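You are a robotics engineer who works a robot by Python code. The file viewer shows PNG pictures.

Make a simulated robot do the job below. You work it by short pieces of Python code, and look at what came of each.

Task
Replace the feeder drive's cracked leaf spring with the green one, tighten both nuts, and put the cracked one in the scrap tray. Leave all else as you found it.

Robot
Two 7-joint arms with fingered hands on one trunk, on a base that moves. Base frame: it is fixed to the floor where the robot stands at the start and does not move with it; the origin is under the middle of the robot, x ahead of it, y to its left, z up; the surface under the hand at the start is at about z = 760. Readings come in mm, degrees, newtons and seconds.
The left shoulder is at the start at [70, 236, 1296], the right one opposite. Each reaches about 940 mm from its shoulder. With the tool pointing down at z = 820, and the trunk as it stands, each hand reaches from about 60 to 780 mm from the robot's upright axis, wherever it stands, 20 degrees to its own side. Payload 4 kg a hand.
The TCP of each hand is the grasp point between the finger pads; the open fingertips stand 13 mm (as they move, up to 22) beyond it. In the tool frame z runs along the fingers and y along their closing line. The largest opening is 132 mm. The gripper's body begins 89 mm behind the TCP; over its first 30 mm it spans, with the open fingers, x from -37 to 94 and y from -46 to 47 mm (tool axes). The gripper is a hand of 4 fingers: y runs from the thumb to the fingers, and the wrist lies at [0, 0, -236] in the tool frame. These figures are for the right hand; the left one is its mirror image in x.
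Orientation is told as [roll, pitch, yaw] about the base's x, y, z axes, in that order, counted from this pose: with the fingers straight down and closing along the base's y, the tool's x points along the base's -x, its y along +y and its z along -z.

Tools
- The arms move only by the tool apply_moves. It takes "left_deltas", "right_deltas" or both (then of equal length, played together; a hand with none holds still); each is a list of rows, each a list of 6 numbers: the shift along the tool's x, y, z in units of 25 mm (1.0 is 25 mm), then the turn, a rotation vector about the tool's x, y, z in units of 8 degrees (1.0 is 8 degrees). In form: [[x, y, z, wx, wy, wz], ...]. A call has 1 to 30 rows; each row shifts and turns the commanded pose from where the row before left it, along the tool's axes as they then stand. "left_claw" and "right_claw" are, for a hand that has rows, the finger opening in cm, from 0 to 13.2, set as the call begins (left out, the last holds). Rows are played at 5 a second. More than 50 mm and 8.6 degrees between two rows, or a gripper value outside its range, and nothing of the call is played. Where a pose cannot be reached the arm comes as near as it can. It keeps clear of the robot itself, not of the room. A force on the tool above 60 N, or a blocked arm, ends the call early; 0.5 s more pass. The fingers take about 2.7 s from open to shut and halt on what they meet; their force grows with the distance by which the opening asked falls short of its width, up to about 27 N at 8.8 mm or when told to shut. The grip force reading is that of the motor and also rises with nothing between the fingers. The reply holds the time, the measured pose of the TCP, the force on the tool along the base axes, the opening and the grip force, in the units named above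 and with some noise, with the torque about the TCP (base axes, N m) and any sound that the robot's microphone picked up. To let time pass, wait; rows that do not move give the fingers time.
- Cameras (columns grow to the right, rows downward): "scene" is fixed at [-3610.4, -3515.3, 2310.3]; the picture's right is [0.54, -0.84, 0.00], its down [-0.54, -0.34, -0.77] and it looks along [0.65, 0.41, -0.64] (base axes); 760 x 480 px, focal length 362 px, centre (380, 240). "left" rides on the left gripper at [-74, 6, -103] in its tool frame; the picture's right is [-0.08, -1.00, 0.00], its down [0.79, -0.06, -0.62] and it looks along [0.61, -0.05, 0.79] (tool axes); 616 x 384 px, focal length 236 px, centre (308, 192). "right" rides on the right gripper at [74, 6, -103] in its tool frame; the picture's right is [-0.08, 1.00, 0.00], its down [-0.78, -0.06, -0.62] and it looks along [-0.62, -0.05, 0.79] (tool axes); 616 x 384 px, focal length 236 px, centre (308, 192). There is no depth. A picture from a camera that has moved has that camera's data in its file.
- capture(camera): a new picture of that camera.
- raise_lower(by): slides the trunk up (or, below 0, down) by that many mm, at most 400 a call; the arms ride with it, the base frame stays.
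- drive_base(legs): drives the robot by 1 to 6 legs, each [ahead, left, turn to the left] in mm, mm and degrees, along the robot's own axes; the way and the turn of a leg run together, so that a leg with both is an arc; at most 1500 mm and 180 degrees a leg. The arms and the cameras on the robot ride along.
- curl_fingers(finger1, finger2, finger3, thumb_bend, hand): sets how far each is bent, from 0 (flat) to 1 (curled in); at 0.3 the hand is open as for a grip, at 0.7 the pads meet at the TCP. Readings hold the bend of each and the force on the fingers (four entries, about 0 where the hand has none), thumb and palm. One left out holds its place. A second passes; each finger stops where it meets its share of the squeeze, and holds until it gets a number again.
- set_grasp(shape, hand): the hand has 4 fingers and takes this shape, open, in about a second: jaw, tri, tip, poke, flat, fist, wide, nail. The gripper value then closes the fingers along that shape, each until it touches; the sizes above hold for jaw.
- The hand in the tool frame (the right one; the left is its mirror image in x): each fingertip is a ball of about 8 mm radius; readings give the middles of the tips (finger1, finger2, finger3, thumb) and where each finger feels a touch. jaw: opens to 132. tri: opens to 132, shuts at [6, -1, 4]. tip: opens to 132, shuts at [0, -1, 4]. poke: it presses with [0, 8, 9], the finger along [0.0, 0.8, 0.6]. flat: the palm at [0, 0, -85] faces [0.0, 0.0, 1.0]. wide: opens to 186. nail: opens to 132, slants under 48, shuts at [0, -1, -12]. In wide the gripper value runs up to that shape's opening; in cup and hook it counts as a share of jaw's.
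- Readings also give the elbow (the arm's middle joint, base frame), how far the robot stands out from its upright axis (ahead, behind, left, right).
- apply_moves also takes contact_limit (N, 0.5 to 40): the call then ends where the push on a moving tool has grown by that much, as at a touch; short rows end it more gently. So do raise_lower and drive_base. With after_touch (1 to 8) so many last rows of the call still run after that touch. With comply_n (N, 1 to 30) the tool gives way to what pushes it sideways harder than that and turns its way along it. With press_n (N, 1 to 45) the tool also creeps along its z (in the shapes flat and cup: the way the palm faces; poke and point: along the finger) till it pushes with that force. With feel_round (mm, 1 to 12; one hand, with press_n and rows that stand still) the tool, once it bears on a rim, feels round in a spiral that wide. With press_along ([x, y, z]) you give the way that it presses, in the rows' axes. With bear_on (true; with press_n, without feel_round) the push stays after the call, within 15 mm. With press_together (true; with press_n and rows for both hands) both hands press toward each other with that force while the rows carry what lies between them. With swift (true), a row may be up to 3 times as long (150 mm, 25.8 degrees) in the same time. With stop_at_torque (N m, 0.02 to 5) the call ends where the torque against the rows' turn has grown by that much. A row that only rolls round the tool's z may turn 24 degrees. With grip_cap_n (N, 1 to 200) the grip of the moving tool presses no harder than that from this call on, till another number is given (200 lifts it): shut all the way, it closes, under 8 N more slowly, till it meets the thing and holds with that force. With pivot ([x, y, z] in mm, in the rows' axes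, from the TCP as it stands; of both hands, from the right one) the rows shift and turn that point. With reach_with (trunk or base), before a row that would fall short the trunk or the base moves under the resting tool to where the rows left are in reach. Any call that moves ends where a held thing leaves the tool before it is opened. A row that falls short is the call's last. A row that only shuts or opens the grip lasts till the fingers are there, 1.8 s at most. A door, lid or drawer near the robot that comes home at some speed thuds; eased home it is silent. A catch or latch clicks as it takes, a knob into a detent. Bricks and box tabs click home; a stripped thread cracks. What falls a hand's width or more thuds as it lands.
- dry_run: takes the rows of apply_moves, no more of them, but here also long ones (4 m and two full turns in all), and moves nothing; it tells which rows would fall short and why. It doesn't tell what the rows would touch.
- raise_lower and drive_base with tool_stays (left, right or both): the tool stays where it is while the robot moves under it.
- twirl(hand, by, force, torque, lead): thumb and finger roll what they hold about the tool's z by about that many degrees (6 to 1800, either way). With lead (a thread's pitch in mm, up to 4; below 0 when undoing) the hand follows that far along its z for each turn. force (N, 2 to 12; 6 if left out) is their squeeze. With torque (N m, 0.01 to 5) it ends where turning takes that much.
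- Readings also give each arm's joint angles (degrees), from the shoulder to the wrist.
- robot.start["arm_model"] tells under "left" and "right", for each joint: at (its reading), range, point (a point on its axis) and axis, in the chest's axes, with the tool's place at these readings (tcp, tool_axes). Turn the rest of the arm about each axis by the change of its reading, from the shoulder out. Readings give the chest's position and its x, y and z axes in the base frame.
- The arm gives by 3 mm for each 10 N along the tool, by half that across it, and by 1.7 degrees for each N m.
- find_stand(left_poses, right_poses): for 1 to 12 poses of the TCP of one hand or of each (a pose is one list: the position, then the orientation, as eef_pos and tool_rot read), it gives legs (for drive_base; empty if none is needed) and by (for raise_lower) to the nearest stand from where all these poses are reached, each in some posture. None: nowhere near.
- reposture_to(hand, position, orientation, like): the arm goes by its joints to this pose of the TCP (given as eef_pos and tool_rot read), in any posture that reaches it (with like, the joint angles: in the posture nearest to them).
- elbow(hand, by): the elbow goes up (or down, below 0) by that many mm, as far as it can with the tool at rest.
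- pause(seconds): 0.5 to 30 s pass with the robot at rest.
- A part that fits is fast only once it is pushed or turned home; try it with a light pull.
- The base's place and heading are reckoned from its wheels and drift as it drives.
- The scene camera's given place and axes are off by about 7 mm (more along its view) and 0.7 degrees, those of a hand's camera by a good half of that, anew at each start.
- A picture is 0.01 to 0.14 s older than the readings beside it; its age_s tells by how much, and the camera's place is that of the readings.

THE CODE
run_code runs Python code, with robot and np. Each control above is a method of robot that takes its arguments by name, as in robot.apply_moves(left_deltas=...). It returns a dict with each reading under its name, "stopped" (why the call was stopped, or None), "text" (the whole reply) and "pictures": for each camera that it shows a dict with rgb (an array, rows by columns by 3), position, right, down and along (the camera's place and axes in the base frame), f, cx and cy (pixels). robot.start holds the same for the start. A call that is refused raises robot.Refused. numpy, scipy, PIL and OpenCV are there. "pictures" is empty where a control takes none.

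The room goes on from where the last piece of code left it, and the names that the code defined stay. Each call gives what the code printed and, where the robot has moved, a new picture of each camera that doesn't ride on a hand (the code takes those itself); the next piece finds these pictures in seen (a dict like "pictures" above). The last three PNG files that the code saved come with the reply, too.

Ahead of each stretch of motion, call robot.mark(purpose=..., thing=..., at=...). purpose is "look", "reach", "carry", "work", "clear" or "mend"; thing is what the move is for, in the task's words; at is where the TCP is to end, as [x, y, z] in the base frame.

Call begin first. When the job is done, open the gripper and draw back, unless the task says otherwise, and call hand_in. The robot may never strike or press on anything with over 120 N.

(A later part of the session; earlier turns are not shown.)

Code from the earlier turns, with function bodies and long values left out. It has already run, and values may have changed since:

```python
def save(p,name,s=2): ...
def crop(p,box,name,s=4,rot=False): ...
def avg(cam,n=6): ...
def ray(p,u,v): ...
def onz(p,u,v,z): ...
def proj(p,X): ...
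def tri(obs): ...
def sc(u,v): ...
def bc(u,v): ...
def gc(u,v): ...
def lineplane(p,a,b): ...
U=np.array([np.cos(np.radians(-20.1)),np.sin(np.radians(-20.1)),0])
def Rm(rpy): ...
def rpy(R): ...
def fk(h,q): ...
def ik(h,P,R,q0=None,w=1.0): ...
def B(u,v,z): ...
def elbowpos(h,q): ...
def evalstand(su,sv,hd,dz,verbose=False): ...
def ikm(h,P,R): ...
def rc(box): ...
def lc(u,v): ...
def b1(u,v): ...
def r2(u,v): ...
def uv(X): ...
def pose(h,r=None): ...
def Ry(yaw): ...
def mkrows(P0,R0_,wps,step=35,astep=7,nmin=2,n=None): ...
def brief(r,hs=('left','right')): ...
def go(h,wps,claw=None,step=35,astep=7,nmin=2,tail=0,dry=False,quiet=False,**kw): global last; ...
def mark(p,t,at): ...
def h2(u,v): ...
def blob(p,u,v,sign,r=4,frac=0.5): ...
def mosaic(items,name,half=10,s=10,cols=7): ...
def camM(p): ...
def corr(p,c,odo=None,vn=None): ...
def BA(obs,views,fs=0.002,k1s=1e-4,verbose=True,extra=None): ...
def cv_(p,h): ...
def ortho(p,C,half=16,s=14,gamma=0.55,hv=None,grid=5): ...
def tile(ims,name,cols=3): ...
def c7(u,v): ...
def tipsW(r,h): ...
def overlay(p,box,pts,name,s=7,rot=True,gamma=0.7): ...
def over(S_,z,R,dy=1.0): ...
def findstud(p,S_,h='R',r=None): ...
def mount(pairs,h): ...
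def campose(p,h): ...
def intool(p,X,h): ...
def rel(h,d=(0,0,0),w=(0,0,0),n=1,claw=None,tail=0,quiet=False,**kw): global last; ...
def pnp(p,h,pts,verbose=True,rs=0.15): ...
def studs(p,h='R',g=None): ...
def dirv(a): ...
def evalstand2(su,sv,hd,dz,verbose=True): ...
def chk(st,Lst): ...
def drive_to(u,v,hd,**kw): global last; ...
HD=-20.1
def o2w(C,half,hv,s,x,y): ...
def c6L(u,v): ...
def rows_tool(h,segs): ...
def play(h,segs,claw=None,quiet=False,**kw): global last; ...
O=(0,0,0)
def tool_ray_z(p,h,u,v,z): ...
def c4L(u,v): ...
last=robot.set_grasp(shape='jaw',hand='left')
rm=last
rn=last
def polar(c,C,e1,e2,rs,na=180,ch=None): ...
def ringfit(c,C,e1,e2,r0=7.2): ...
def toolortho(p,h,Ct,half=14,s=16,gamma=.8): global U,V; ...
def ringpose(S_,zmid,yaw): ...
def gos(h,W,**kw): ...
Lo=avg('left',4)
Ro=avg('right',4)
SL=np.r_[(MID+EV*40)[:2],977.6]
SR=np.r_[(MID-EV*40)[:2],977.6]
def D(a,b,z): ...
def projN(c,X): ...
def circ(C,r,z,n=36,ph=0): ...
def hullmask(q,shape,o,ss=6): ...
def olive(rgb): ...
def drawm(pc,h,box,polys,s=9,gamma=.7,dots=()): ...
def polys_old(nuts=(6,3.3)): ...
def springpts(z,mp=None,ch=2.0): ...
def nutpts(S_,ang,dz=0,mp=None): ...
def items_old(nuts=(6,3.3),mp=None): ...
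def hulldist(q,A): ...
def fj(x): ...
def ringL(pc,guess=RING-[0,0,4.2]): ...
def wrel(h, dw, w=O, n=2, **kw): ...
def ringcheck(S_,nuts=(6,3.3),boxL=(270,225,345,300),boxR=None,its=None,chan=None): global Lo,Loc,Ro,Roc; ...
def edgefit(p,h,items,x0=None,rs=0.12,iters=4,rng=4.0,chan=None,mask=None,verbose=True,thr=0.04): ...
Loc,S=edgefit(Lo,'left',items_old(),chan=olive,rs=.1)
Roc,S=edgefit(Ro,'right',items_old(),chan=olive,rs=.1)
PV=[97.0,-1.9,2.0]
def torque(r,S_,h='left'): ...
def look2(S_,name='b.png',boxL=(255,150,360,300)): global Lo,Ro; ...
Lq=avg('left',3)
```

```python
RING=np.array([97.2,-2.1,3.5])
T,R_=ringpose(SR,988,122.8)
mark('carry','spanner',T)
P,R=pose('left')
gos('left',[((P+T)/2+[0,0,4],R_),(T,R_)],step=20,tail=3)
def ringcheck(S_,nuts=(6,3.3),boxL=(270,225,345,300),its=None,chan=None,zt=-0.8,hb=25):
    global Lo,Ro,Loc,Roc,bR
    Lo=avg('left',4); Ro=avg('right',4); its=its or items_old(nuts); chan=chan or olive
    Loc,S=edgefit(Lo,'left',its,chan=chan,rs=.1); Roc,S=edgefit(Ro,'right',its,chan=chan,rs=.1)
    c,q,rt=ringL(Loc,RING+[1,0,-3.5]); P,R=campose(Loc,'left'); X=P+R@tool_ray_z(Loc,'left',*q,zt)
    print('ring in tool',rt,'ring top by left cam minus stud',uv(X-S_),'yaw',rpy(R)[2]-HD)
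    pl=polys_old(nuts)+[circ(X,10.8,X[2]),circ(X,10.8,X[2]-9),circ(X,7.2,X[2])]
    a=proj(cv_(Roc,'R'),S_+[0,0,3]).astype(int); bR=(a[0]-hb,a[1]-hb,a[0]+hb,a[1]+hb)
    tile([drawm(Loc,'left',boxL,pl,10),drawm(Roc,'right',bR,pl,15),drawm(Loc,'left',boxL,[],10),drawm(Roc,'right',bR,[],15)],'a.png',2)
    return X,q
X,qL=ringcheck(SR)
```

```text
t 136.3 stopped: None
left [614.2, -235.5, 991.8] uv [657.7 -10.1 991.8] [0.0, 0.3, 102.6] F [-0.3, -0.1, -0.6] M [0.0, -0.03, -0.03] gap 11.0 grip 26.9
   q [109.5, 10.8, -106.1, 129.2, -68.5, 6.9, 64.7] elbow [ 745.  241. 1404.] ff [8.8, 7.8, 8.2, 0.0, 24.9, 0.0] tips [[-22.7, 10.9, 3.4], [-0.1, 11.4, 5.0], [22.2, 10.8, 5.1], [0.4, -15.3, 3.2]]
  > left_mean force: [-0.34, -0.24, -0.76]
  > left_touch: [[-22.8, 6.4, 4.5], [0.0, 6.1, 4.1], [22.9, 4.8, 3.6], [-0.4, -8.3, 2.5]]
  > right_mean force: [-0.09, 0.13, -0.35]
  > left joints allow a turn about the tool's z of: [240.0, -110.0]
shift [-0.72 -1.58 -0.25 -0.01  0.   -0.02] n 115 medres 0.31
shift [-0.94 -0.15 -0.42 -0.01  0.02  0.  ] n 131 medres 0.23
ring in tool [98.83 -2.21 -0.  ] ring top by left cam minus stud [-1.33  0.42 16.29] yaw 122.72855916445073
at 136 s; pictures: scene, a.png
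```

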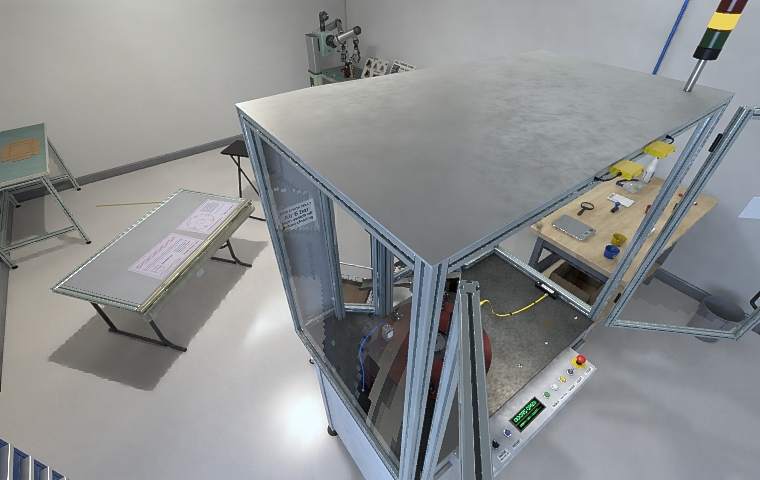

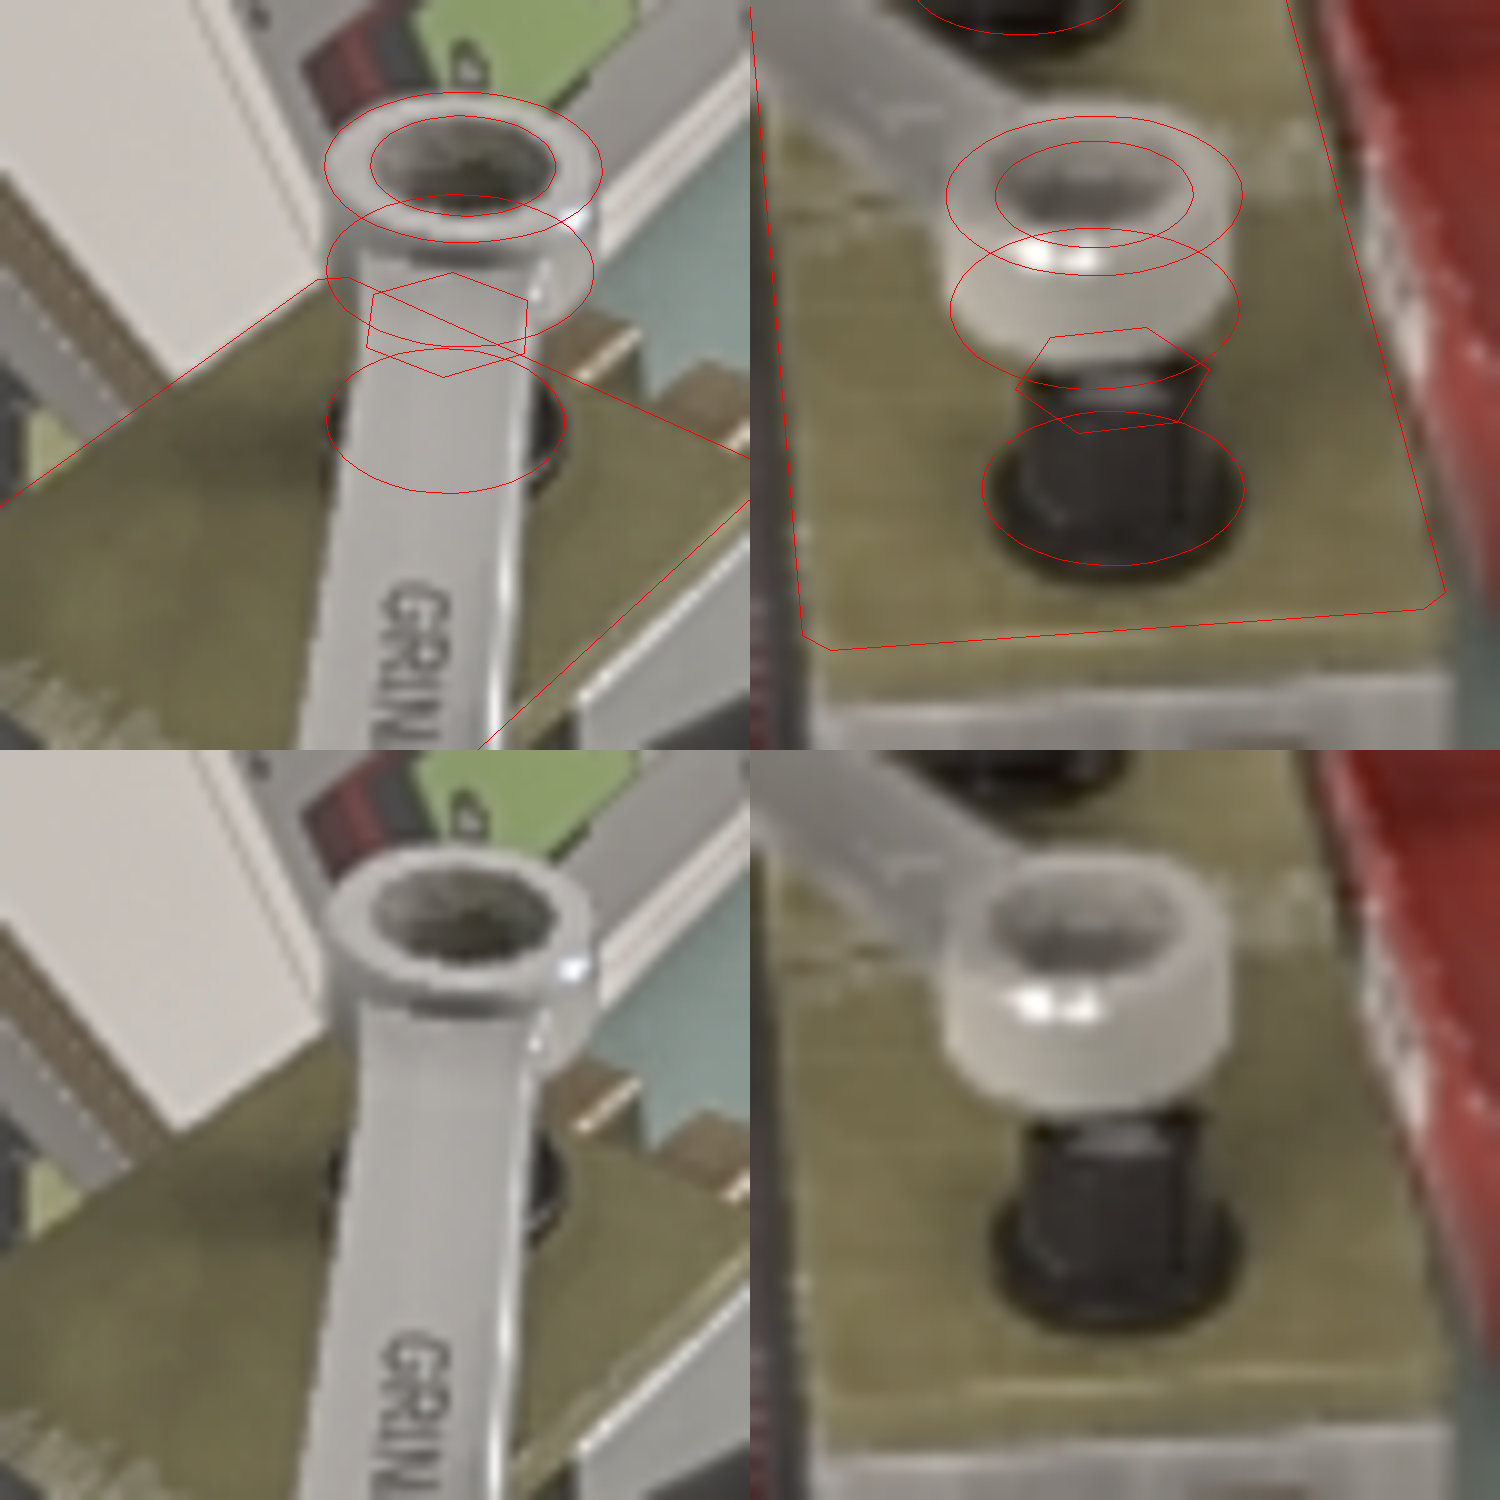

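```python
def tri2(x,y,S_):
    X,e=tri([(cv_(Loc,'L'),*qL),(cv_(Roc,'R'),bR[2]-(x-750)/15,bR[3]-y/15)]); print('ring top',uv(X),e,'minus stud',uv(X-S_),'in tool',intool(Loc,X,'left')); return X
X=tri2(1087-3,175,SR)
```

```text
ring top [710.61 -91.44 994.71] [array([0.1, 0.1]), array([ 0.1, -0.1])] minus stud [-2.02  1.52 17.11] in tool [96.18 -2.17 -1.63]
at 136 s; pictures: none, as the robot has not moved
```

```python
mark('work','right nut',T-[0,0,14])
P,R=pose('left'); d=R.T@B(1.7,-0.9,-3.5)
play('left',[(d,O,2),((0,0,11),O,9),(O,O,3)],contact_limit=2.0)
look2(SR)
```

```text
t 139.3 stopped: None
left [615.1, -237.7, 978.7] uv [659.3 -11.8 978.7] [0.0, 0.4, 102.6] F [-0.5, 0.4, 0.0] M [-0.05, -0.01, -0.03] gap 11.0 grip 27.0
   q [107.9, 10.1, -107.4, 128.2, -68.0, 4.9, 64.2] elbow [ 750.  237. 1395.] ff [8.3, 8.4, 8.0, 0.0, 24.9, 0.1] tips [[-22.7, 10.9, 3.4], [-0.1, 11.4, 5.0], [22.2, 10.8, 5.1], [0.4, -15.3, 3.2]]
  > left_mean force: [-0.15, 0.39, -0.28]
  > left_touch: [[-23.1, 5.9, 3.8], [-0.4, 5.6, 4.3], [23.2, 4.7, 3.4], [-0.2, -8.2, 3.6]]
  > right_mean force: [0.19, -0.22, 0.29]
  > left joints allow a turn about the tool's z of: [240.0, -110.0]
at 139 s; pictures: scene, b.png
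```

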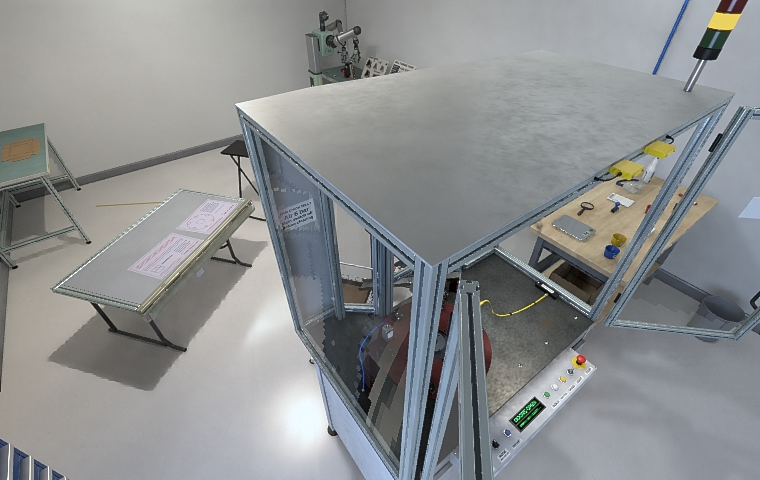

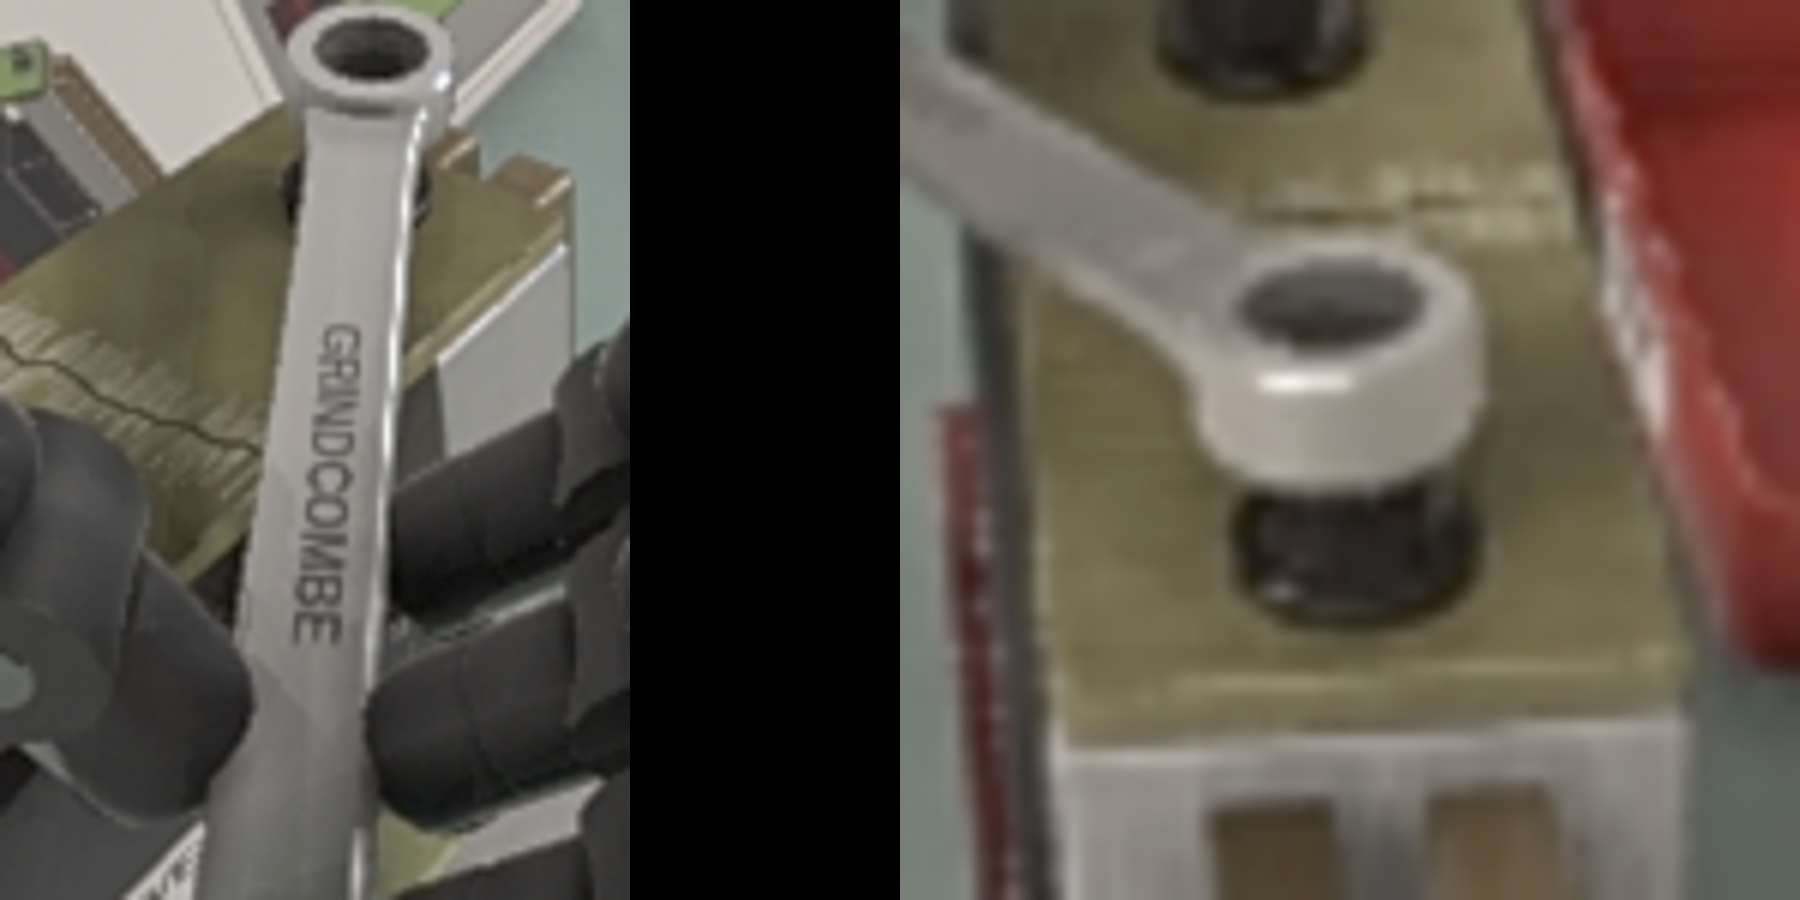

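```python
Lo=avg('left',4); Ro=avg('right',4)
Loc,S=edgefit(Lo,'left',items_old(),chan=olive,rs=.1); Roc,S=edgefit(Ro,'right',items_old(),chan=olive,rs=.1)
c,qL,rt=ringL(Loc,np.array([97,-2,-9.])); print(rt)
a=proj(cv_(Roc,'R'),SR+[0,0,3]).astype(int); bR=(a[0]-25,a[1]-25,a[0]+25,a[1]+25)
a0=proj(cv_(Ro,'R'),SR).astype(int)
X,e=tri([(c,*qL),(cv_(Roc,'R'),a0[0]+30-(1333-900)/15,a0[1]+30-306/15)]); print('ring top',uv(X),e,'minus stud',uv(X-SR),'in tool',intool(Loc,X,'left'))
X0=np.r_[SR[:2],988.3]
pl=polys_old()+[circ(X0,10.8,X0[2]),circ(X0,10.8,X0[2]-9),circ(X0,7.2,X0[2])]
boxL=(270,240,345,315)
tile([drawm(Loc,'left',boxL,pl,10),drawm(Roc,'right',bR,pl,15),drawm(Loc,'left',boxL,[],10),drawm(Roc,'right',bR,[],15)],'a.png',2)
```

```text
shift [-0.72 -1.46 -0.23 -0.    0.   -0.02] n 114 medres 0.27
shift [-0.95 -0.2  -0.37 -0.01  0.01  0.01] n 139 medres 0.2
[94.98 -1.77 -9.  ]
ring top [711.04 -93.29 988.86] [array([0.1, 0.1]), array([ 0., -0.])] minus stud [-1.59 -0.32 11.26] in tool [95.21 -1.84 -8.92]
at 139 s; pictures: a.png
```

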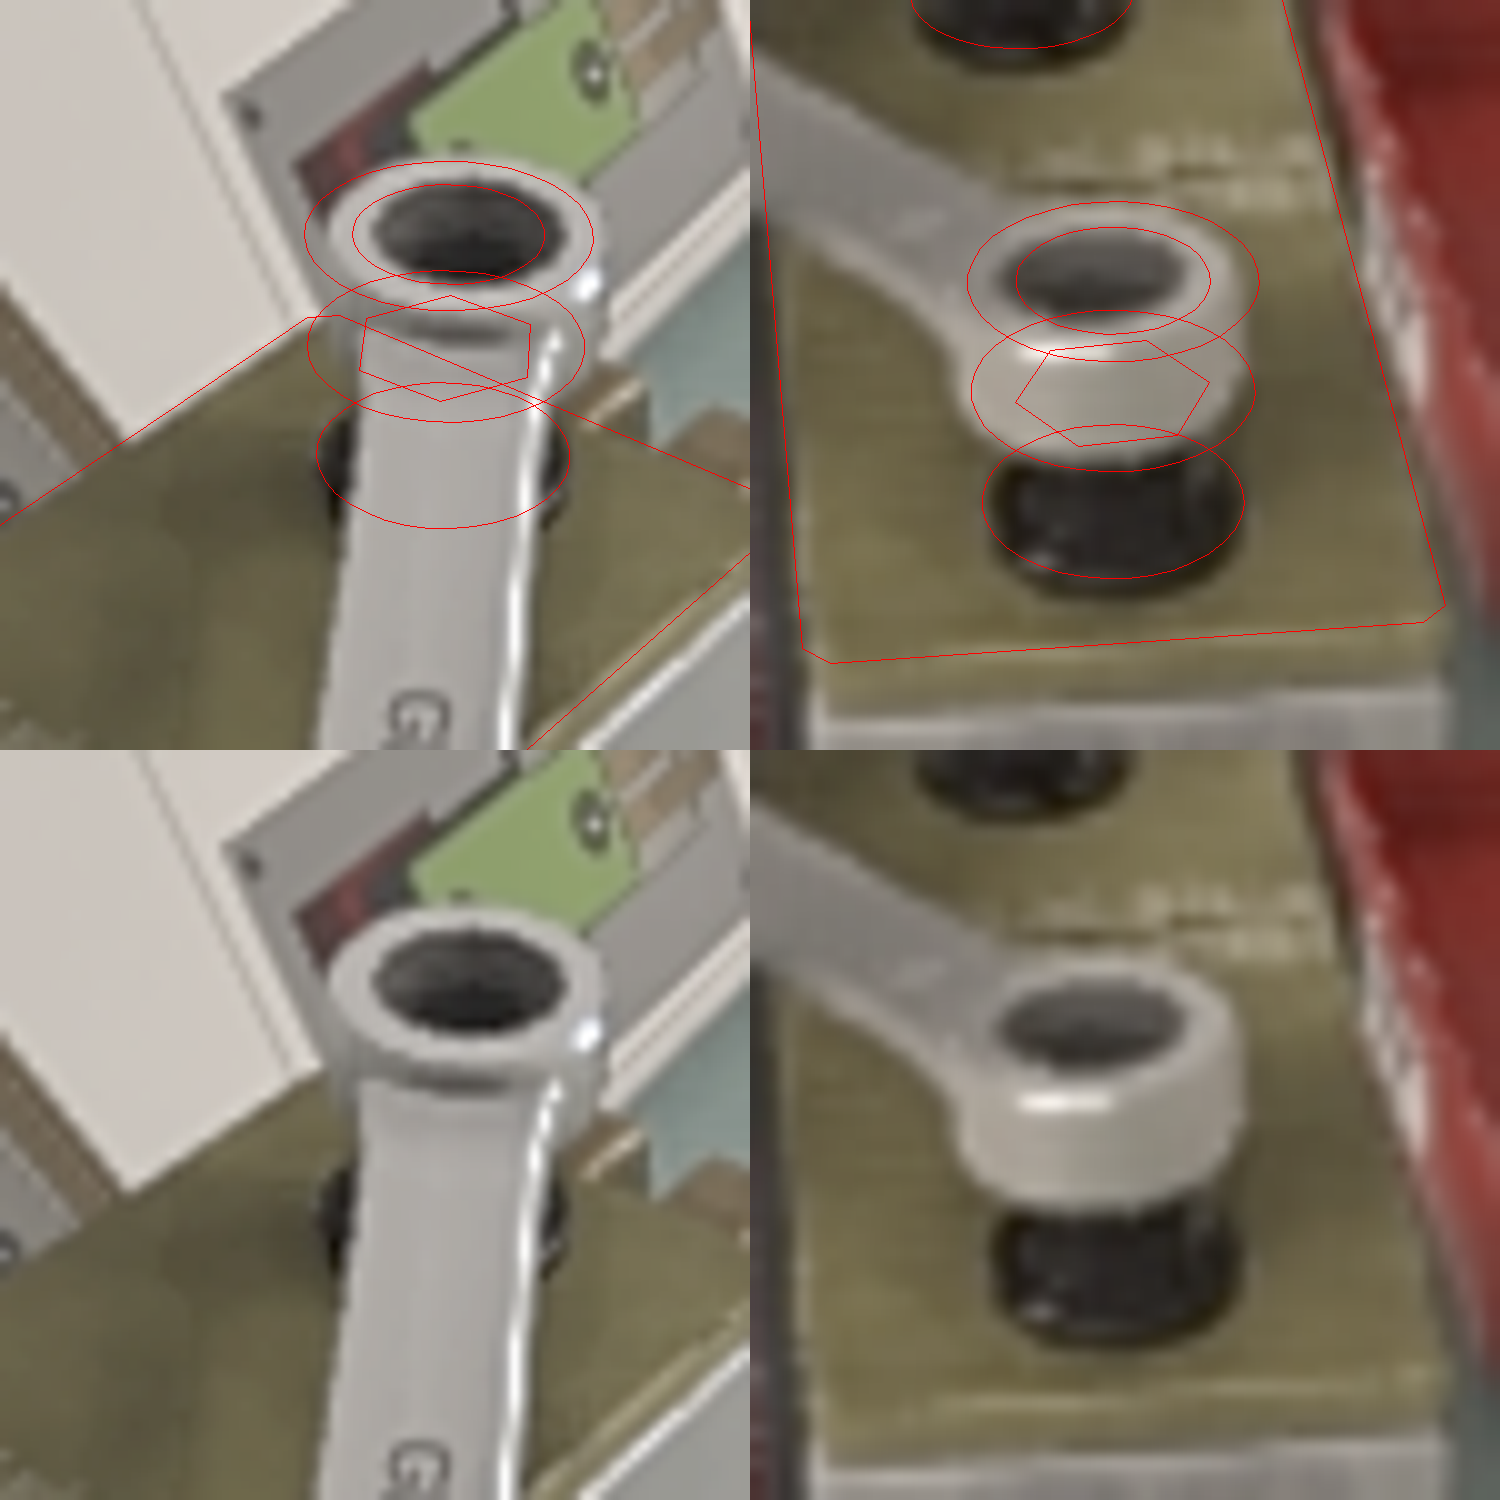

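```python
play('left',[((0,-0.8,-3),O,2),((0,-0.9,0),O,2),((0,0,3),O,3),(O,O,3)],contact_limit=3.0)
look2(SR)
```

```text
t 141.5 stopped: None
left [615.1, -237.1, 978.1] uv [659.1 -11.3 978.1] [0.2, 0.0, 102.7] F [-0.6, 0.0, -0.4] M [0.03, 0.03, 0.01] gap 10.7 grip 26.7
   q [107.8, 10.2, -107.4, 127.8, -68.1, 5.2, 63.8] elbow [ 748.  239. 1395.] ff [9.1, 7.6, 8.4, 0.0, 25.2, 0.1] tips [[-22.9, 12.0, 3.9], [0.8, 11.5, 4.7], [22.2, 10.8, 5.1], [0.1, -13.6, 3.0]]
  > left_mean force: [0.33, -0.24, -0.77]
  > left_touch: [[-23.4, 5.8, 4.1], [-0.1, 6.1, 4.3], [23.5, 6.2, 4.8], [-0.9, -7.6, 3.0]]
  > right_mean force: [-0.11, 0.16, 0.11]
  > left joints allow a turn about the tool's z of: [240.0, -110.0]
at 142 s; pictures: scene, b.png
```

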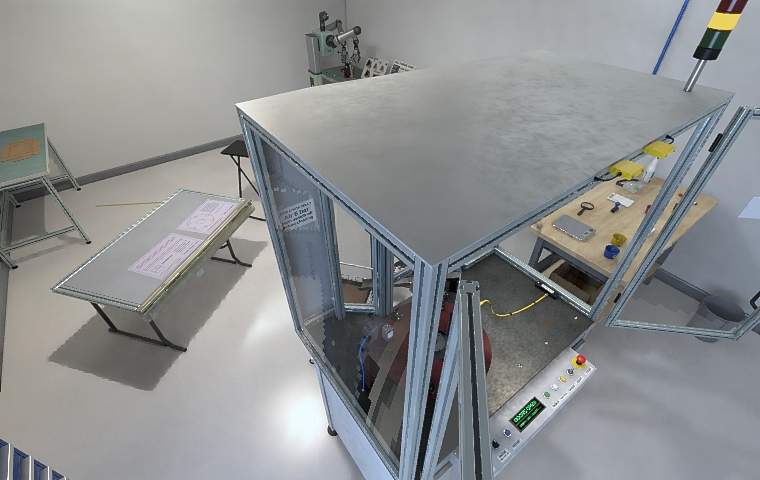

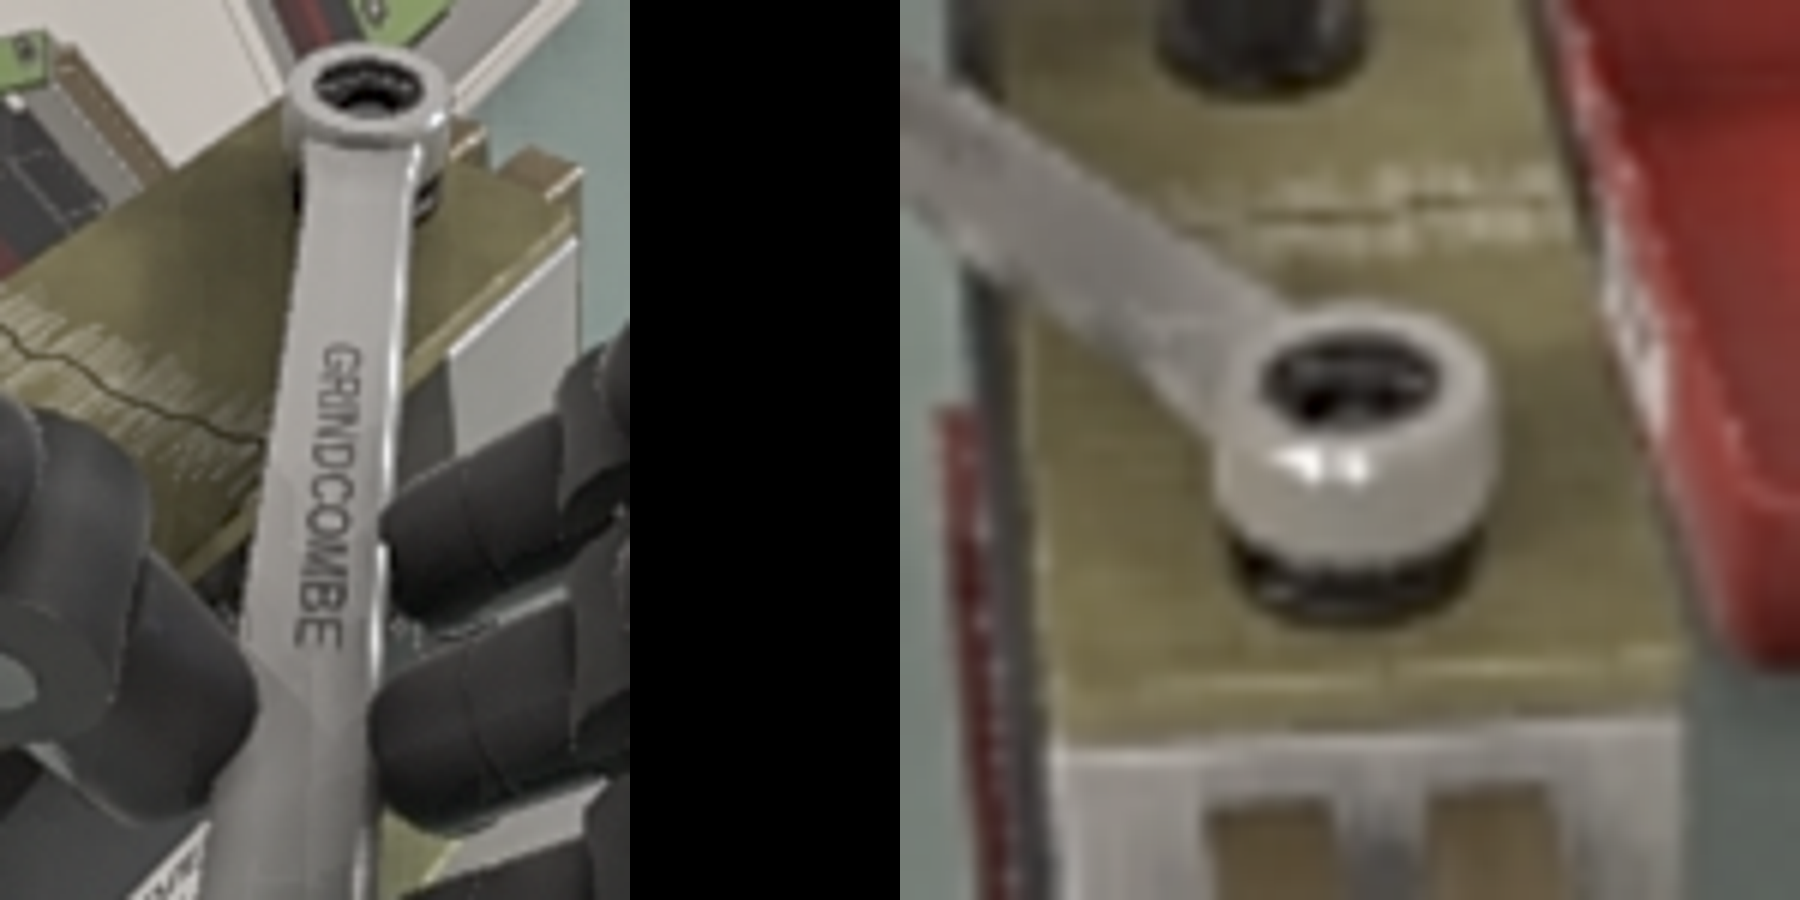

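```python
PV=[96.8,-1.9,2.0]
play('left',[((0,0,1.0),O,1),(O,(0,0,-8),8),(O,O,4)],pivot=PV,contact_limit=5)
print('torque on hand about stud',torque(last,SR))
```

```text
t 144.3 stopped: None
left [602.9, -242.6, 977.9] uv [649.6 -20.6 977.9] [0.1, 0.0, 110.5] F [2.5, 0.7, 0.6] M [-0.01, 0.03, -0.01] gap 10.6 grip 26.8
   q [107.0, 8.3, -106.2, 128.0, -69.0, 4.9, 73.8] elbow [ 751.  225. 1388.] ff [8.1, 7.5, 8.2, 0.1, 25.9, 0.0] tips [[-22.9, 12.0, 3.9], [0.8, 11.5, 4.7], [22.2, 10.8, 5.1], [0.0, -14.8, 2.8]]
  > left_mean force: [2.59, 0.04, 0.26]
  > left_touch: [[-23.1, 5.4, 3.9], [0.4, 6.1, 4.9], [22.8, 5.1, 4.4], [-0.4, -6.8, 2.4]]
  > right_mean force: [0.2, -0.12, 0.0]
  > left joints allow a turn about the tool's z of: [250.0, -100.0]
torque on hand about stud -0.24345114025374787
at 144 s; pictures: scene
```

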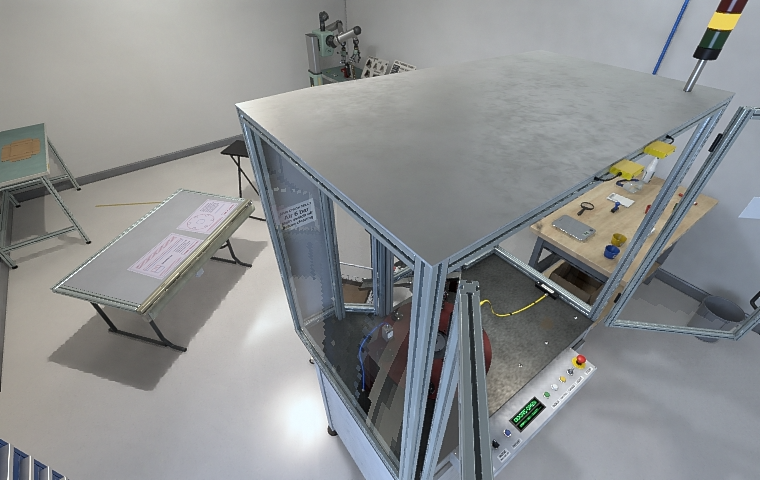

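```python
play('left',[(O,(0,0,-54),14),(O,O,4)],pivot=PV,contact_limit=6)
print('torque on hand about stud',torque(last,SR)); look2(SR)
P,R=pose('left'); print('force in tool',R.T@np.array(last['left_mean force']))
```

```text
t 148.9 stopped: None
left [545.1, -309.0, 977.7] uv [ 618.1 -102.9  977.7] [0.1, 0.0, 164.5] F [1.9, 0.3, -0.7] M [-0.02, 0.04, 0.05] gap 10.7 grip 27.8
   q [105.8, -6.2, -102.6, 118.2, -69.9, 6.8, 133.6] elbow [ 738.  143. 1382.] ff [9.1, 7.7, 8.2, 0.1, 25.8, 0.1] tips [[-23.0, 12.5, 5.0], [0.8, 11.5, 4.7], [23.5, 9.6, 3.4], [0.0, -14.8, 2.8]]
  > left_mean force: [1.6, 0.46, -0.85]
  > left_touch: [[-23.2, 6.7, 4.0], [0.6, 5.2, 4.7], [23.1, 5.1, 4.4], [-0.2, -7.2, 3.6]]
  > right_mean force: [-0.34, -0.12, -0.44]
  > left joints allow a turn about the tool's z of: [270.0, -40.0]
torque on hand about stud -0.02953086382846927
force in tool [ 1.42 -0.87  0.85]
at 149 s; pictures: scene, b.png
```

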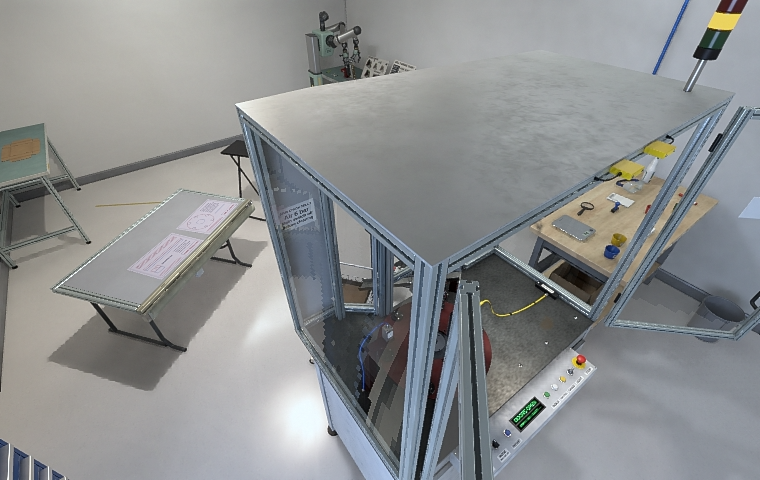

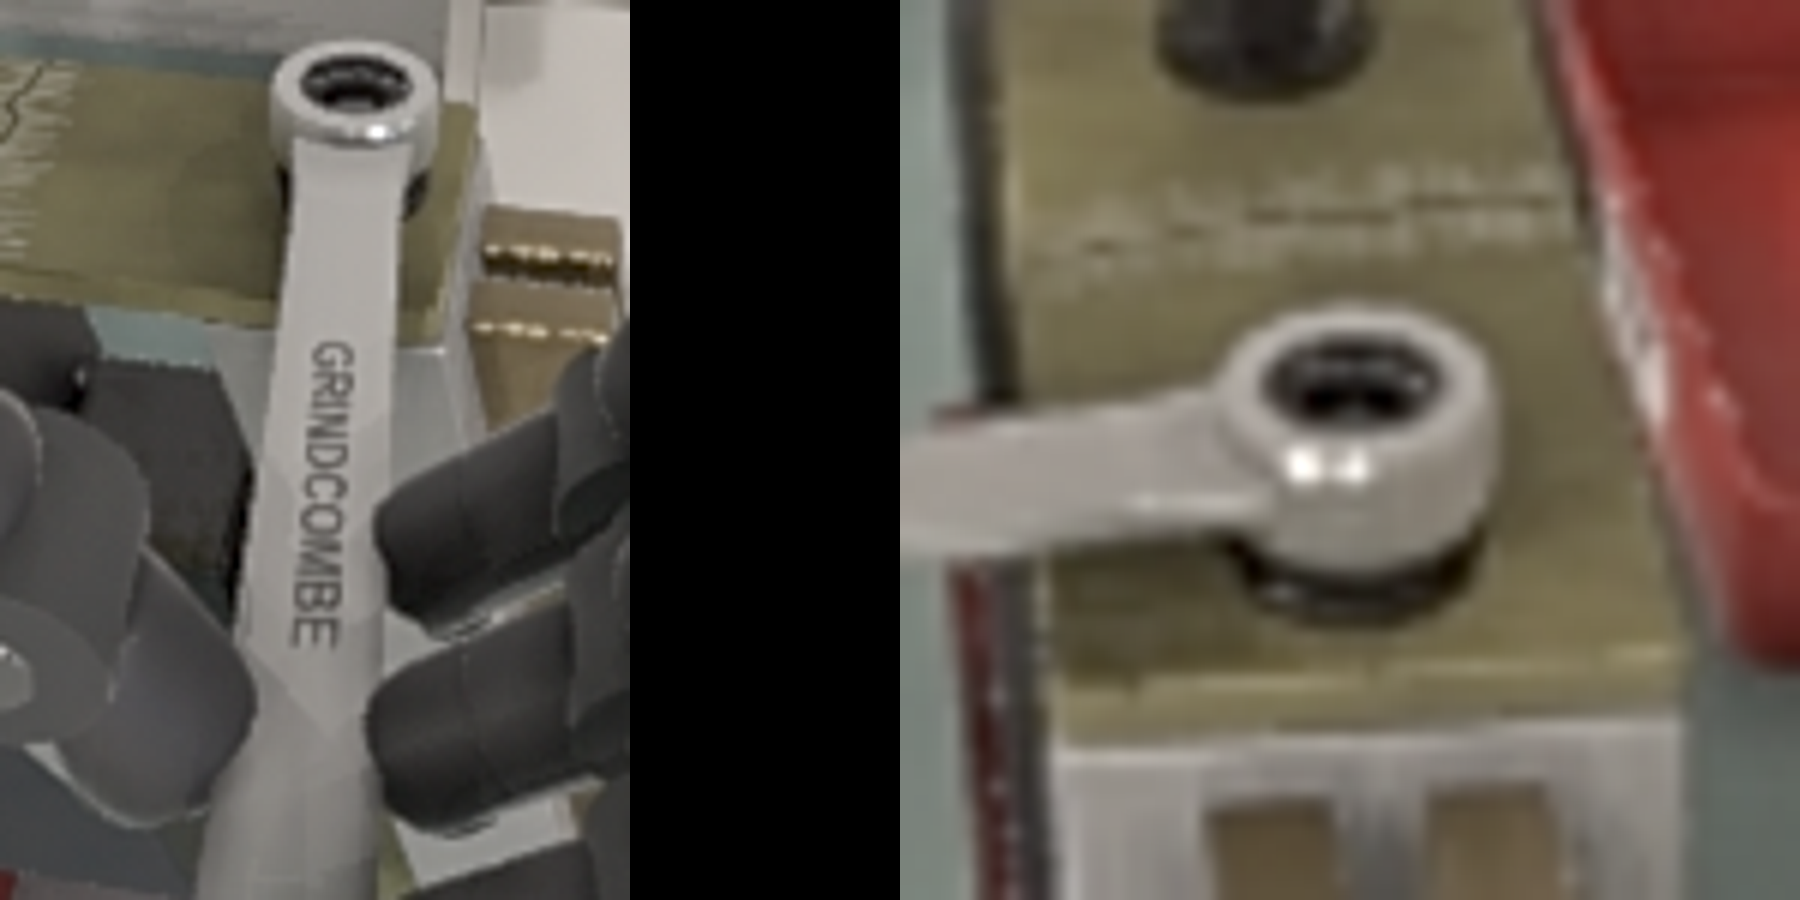

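```python
PREST=(np.array(rm['left_eef_pos'])+np.array(rn['left_eef_pos']))/2; RREST=pose('left',rn)[1]
mark('carry','spanner',PREST)
play('left',[((0.3,0,0),(0,0,2.5),2),((0,0,-19),O,5)],pivot=PV,contact_limit=5)
W=[(B(665,30,1008),Ry(145)),(B(715,170,985),Ry(102)),(B(685,225,890),Ry(89)),(PREST+[0,0,45]+U*8,RREST),(PREST+[0,0,12],RREST)]
gos('left',W,step=32,astep=8,tail=2)
Lr=avg('left',3); crop(Lr,(200,0,420,320),'l.png',4,True)
cr=cv_(Lr,'L')
```

```text
t 150.8 stopped: None
left [545.4, -304.5, 995.9] uv [616.8 -98.5 995.9] [0.2, 0.0, 162.3] F [0.3, 1.4, -0.7] M [-0.01, -0.01, 0.01] gap 10.6 grip 27.0
   q [107.7, -4.9, -100.4, 119.6, -70.9, 9.3, 131.9] elbow [ 737.  145. 1396.] ff [8.6, 7.6, 8.8, 0.1, 24.9, 0.0] tips [[-23.0, 12.5, 5.0], [0.8, 11.5, 4.7], [23.3, 10.7, 5.1], [-0.3, -13.6, 3.2]]
  > left_touch: [[-23.8, 6.3, 3.8], [-0.2, 6.8, 4.7], [23.1, 4.2, 3.7], [-0.4, -8.2, 2.6]]
  > left joints allow a turn about the tool's z of: [310.0, -40.0]
t 156.3 stopped: None
left [670.3, -2.0, 789.7] uv [630.2 228.5 789.7] [-0.2, 0.3, 69.0] F [-0.3, -0.7, -0.6] M [0.03, 0.03, 0.05] gap 10.6 grip 26.8
   q [77.6, 55.3, -122.9, 130.9, -58.7, -32.7, -17.6] elbow [ 647.  488. 1233.] ff [8.0, 7.5, 8.1, 0.1, 23.5, 0.1] tips [[-23.0, 12.5, 5.0], [0.8, 11.5, 4.7], [23.3, 10.7, 5.1], [-0.3, -13.6, 3.2]]
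  > left_mean force: [-0.25, 0.02, -0.66]
  > left_touch: [[-22.8, 6.9, 3.7], [-0.5, 6.7, 4.3], [23.4, 4.8, 4.6], [0.7, -8.3, 3.0]]
  > right_mean force: [-0.03, -0.11, -0.02]
  > left joints allow a turn about the tool's z of: [160.0, -190.0]
at 156 s; pictures: scene, l.png
```

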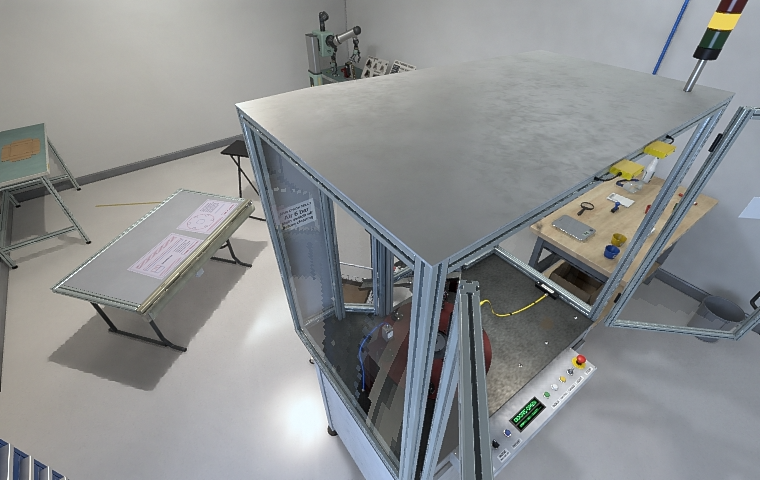

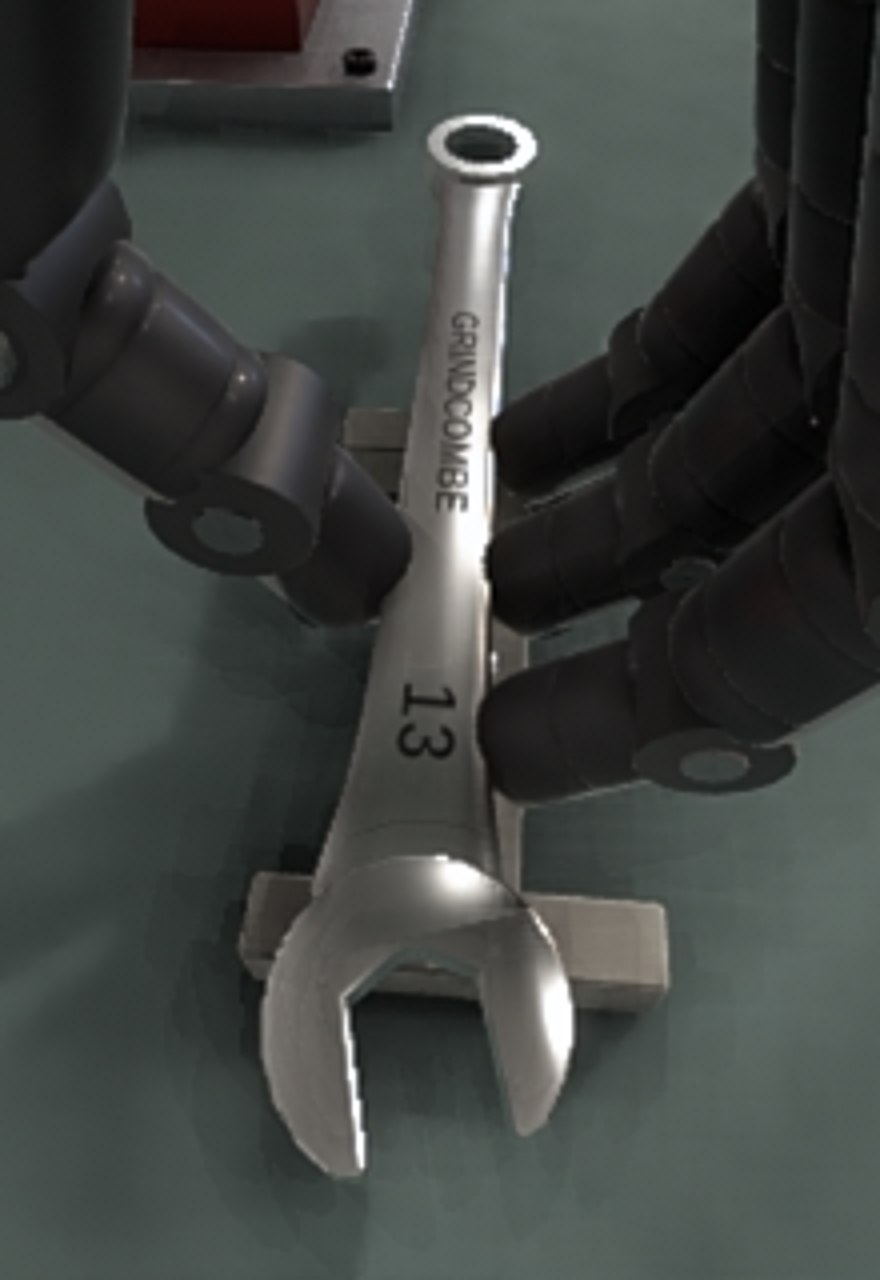

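```python
play('left',[((0,1.0,7),O,2),((0,0,7),O,6)],contact_limit=2.0)
PREST2=pose('left')
mark('clear','spanner',B(720,200,1020))
play('left',[(O,O,2)],claw=3.0,quiet=True)
def go2(WL,WR,clawL=None,clawR=None,step=35,astep=7.5,tail=0,**kw):
    global last
    PL,RL=pose('left'); PR,RR=pose('right')
    n=max(len(mkrows(PL,RL,WL,step,astep)),len(mkrows(PR,RR,WR,step,astep)))
    for k in range(5):
        a=mkrows(PL,RL,WL,step,astep,n=n); b=mkrows(PR,RR,WR,step,astep,n=n)
        if len(a)==len(b): break
        n=max(len(a),len(b))
    a+=[[0.]*6]*tail; b+=[[0.]*6]*tail
    t=robot.dry_run(left_deltas=a[:30],right_deltas=b[:30])['text']
    if 'every row is in reach' not in t or len(a)>30 or 'short' in t: print('NOT RUN',len(a),t); return None
    ar=dict(left_deltas=a,right_deltas=b)
    if clawL is not None: ar['left_claw']=float(clawL)
    if clawR is not None: ar['right_claw']=float(clawR)
    last=robot.apply_moves(**ar,**kw); brief(last); return last
P,R=pose('left'); Rn=Ry(2)
mark('reach','left nut',over(SL,981,Rn))
go2([(P+[0,0,35],R),(B(690,228,885),Ry(90)),(B(725,215,1010),Ry(90))],[(B(705,-110,1030),Ry(40)),(over(SL,1015,Rn),Rn),(over(SL,997,Rn),Rn)],clawR=2.2,tail=3)
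Rs=avg('right',4); rs_=last
Rsc,S=edgefit(Rs,'right',items_old((None,None)),chan=olive,rs=.1)
P,R=campose(Rsc,'right'); print(uv(P),rpy(R),'studL in tool',R.T@(SL-P), intool(Rs,findstud(Rs,SL)[0],'right'))
tile([ortho(cv_(Rsc,'R'),S_+[0,0,1.5],half=13,s=17) for S_ in (SL,SR)],'b.png')
crop(Rs,(0,0,616,384),'r.png',2,True)
```

```text
t 158.5 stopped: stopped in row 8 (left hand): the force on the tool changed by as much as was asked; the commanded pose now lies on the row's line, as far along as the tool got
left [667.6, -2.4, 777.9] uv [627.8 227.2 777.9] [-0.2, 0.3, 69.0] F [-0.7, -0.3, -0.3] M [0.02, 0.01, -0.01] gap 10.6 grip 26.6
   q [75.8, 54.7, -123.1, 129.3, -57.0, -33.7, -19.2] elbow [ 648.  482. 1227.] ff [8.0, 7.7, 8.1, 0.1, 23.9, 0.0] tips [[-23.1, 11.7, 3.5], [0.8, 11.5, 4.7], [23.3, 10.7, 5.1], [-0.3, -13.6, 3.2]]
  > left_touch: [[-22.4, 5.4, 3.6], [0.5, 6.4, 4.1], [22.7, 4.6, 4.2], [0.6, -7.7, 3.3]]
  > left joints allow a turn about the tool's z of: [150.0, -190.0]
  > stopped in row 8 (left hand): the force on the tool changed by as much as was asked; the commanded pose now lies on the row's line, as far along as the tool got
t 164.7 stopped: None
left [754.2, -48.0, 1012.1] uv [ 724.8  214.1 1012.1] [-0.2, -0.2, 69.8] F [0.0, -0.5, 0.2] M [0.01, 0.0, -0.03] gap 30.2 grip 0.0
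   q [118.1, 53.5, -117.0, 136.6, -75.7, 8.0, -4.8] elbow [ 645.  479. 1391.] ff [0.0, 0.1, 0.1, 0.0, 0.0, 0.0] tips [[-23.2, 22.7, 4.8], [-0.7, 22.8, 5.7], [24.1, 23.6, 4.7], [-0.3, -24.8, 3.9]]
right [664.0, -256.6, 996.4] uv [711.7 -12.8 996.4] [0.0, -0.1, -17.8] F [1.0, 1.0, -0.6] M [0.03, 0.03, 0.0] gap 22.7 grip 0.0
   q [111.6, 7.6, -109.0, 117.0, -66.1, 11.7, 101.0] elbow [ 698. -279. 1414.] ff [0.0, 0.0, 0.0, 0.1, 0.1, 0.1] tips [[22.6, 100.6, -10.5], [-0.2, 19.3, 4.9], [-23.1, 102.5, -12.1], [0.2, -20.5, 3.6]]
  > left_mean force: [-0.14, 0.04, -0.02]
  > right_mean force: [0.04, 0.28, -0.01]
  > left joints allow a turn about the tool's z of: [160.0, -170.0]
  > right joints allow a turn about the tool's z of: [70.0, -280.0]
shift [ 0.23  0.63 -0.03 -0.01  0.01  0.02] n 245 medres 0.28
[710.17 -11.63 997.49] [  0.06  -0.17 -17.8 ] studL in tool [-3.25 -1.5  19.89] [-3.49 -1.77 19.93]
at 165 s; pictures: scene, b.png, r.png
```

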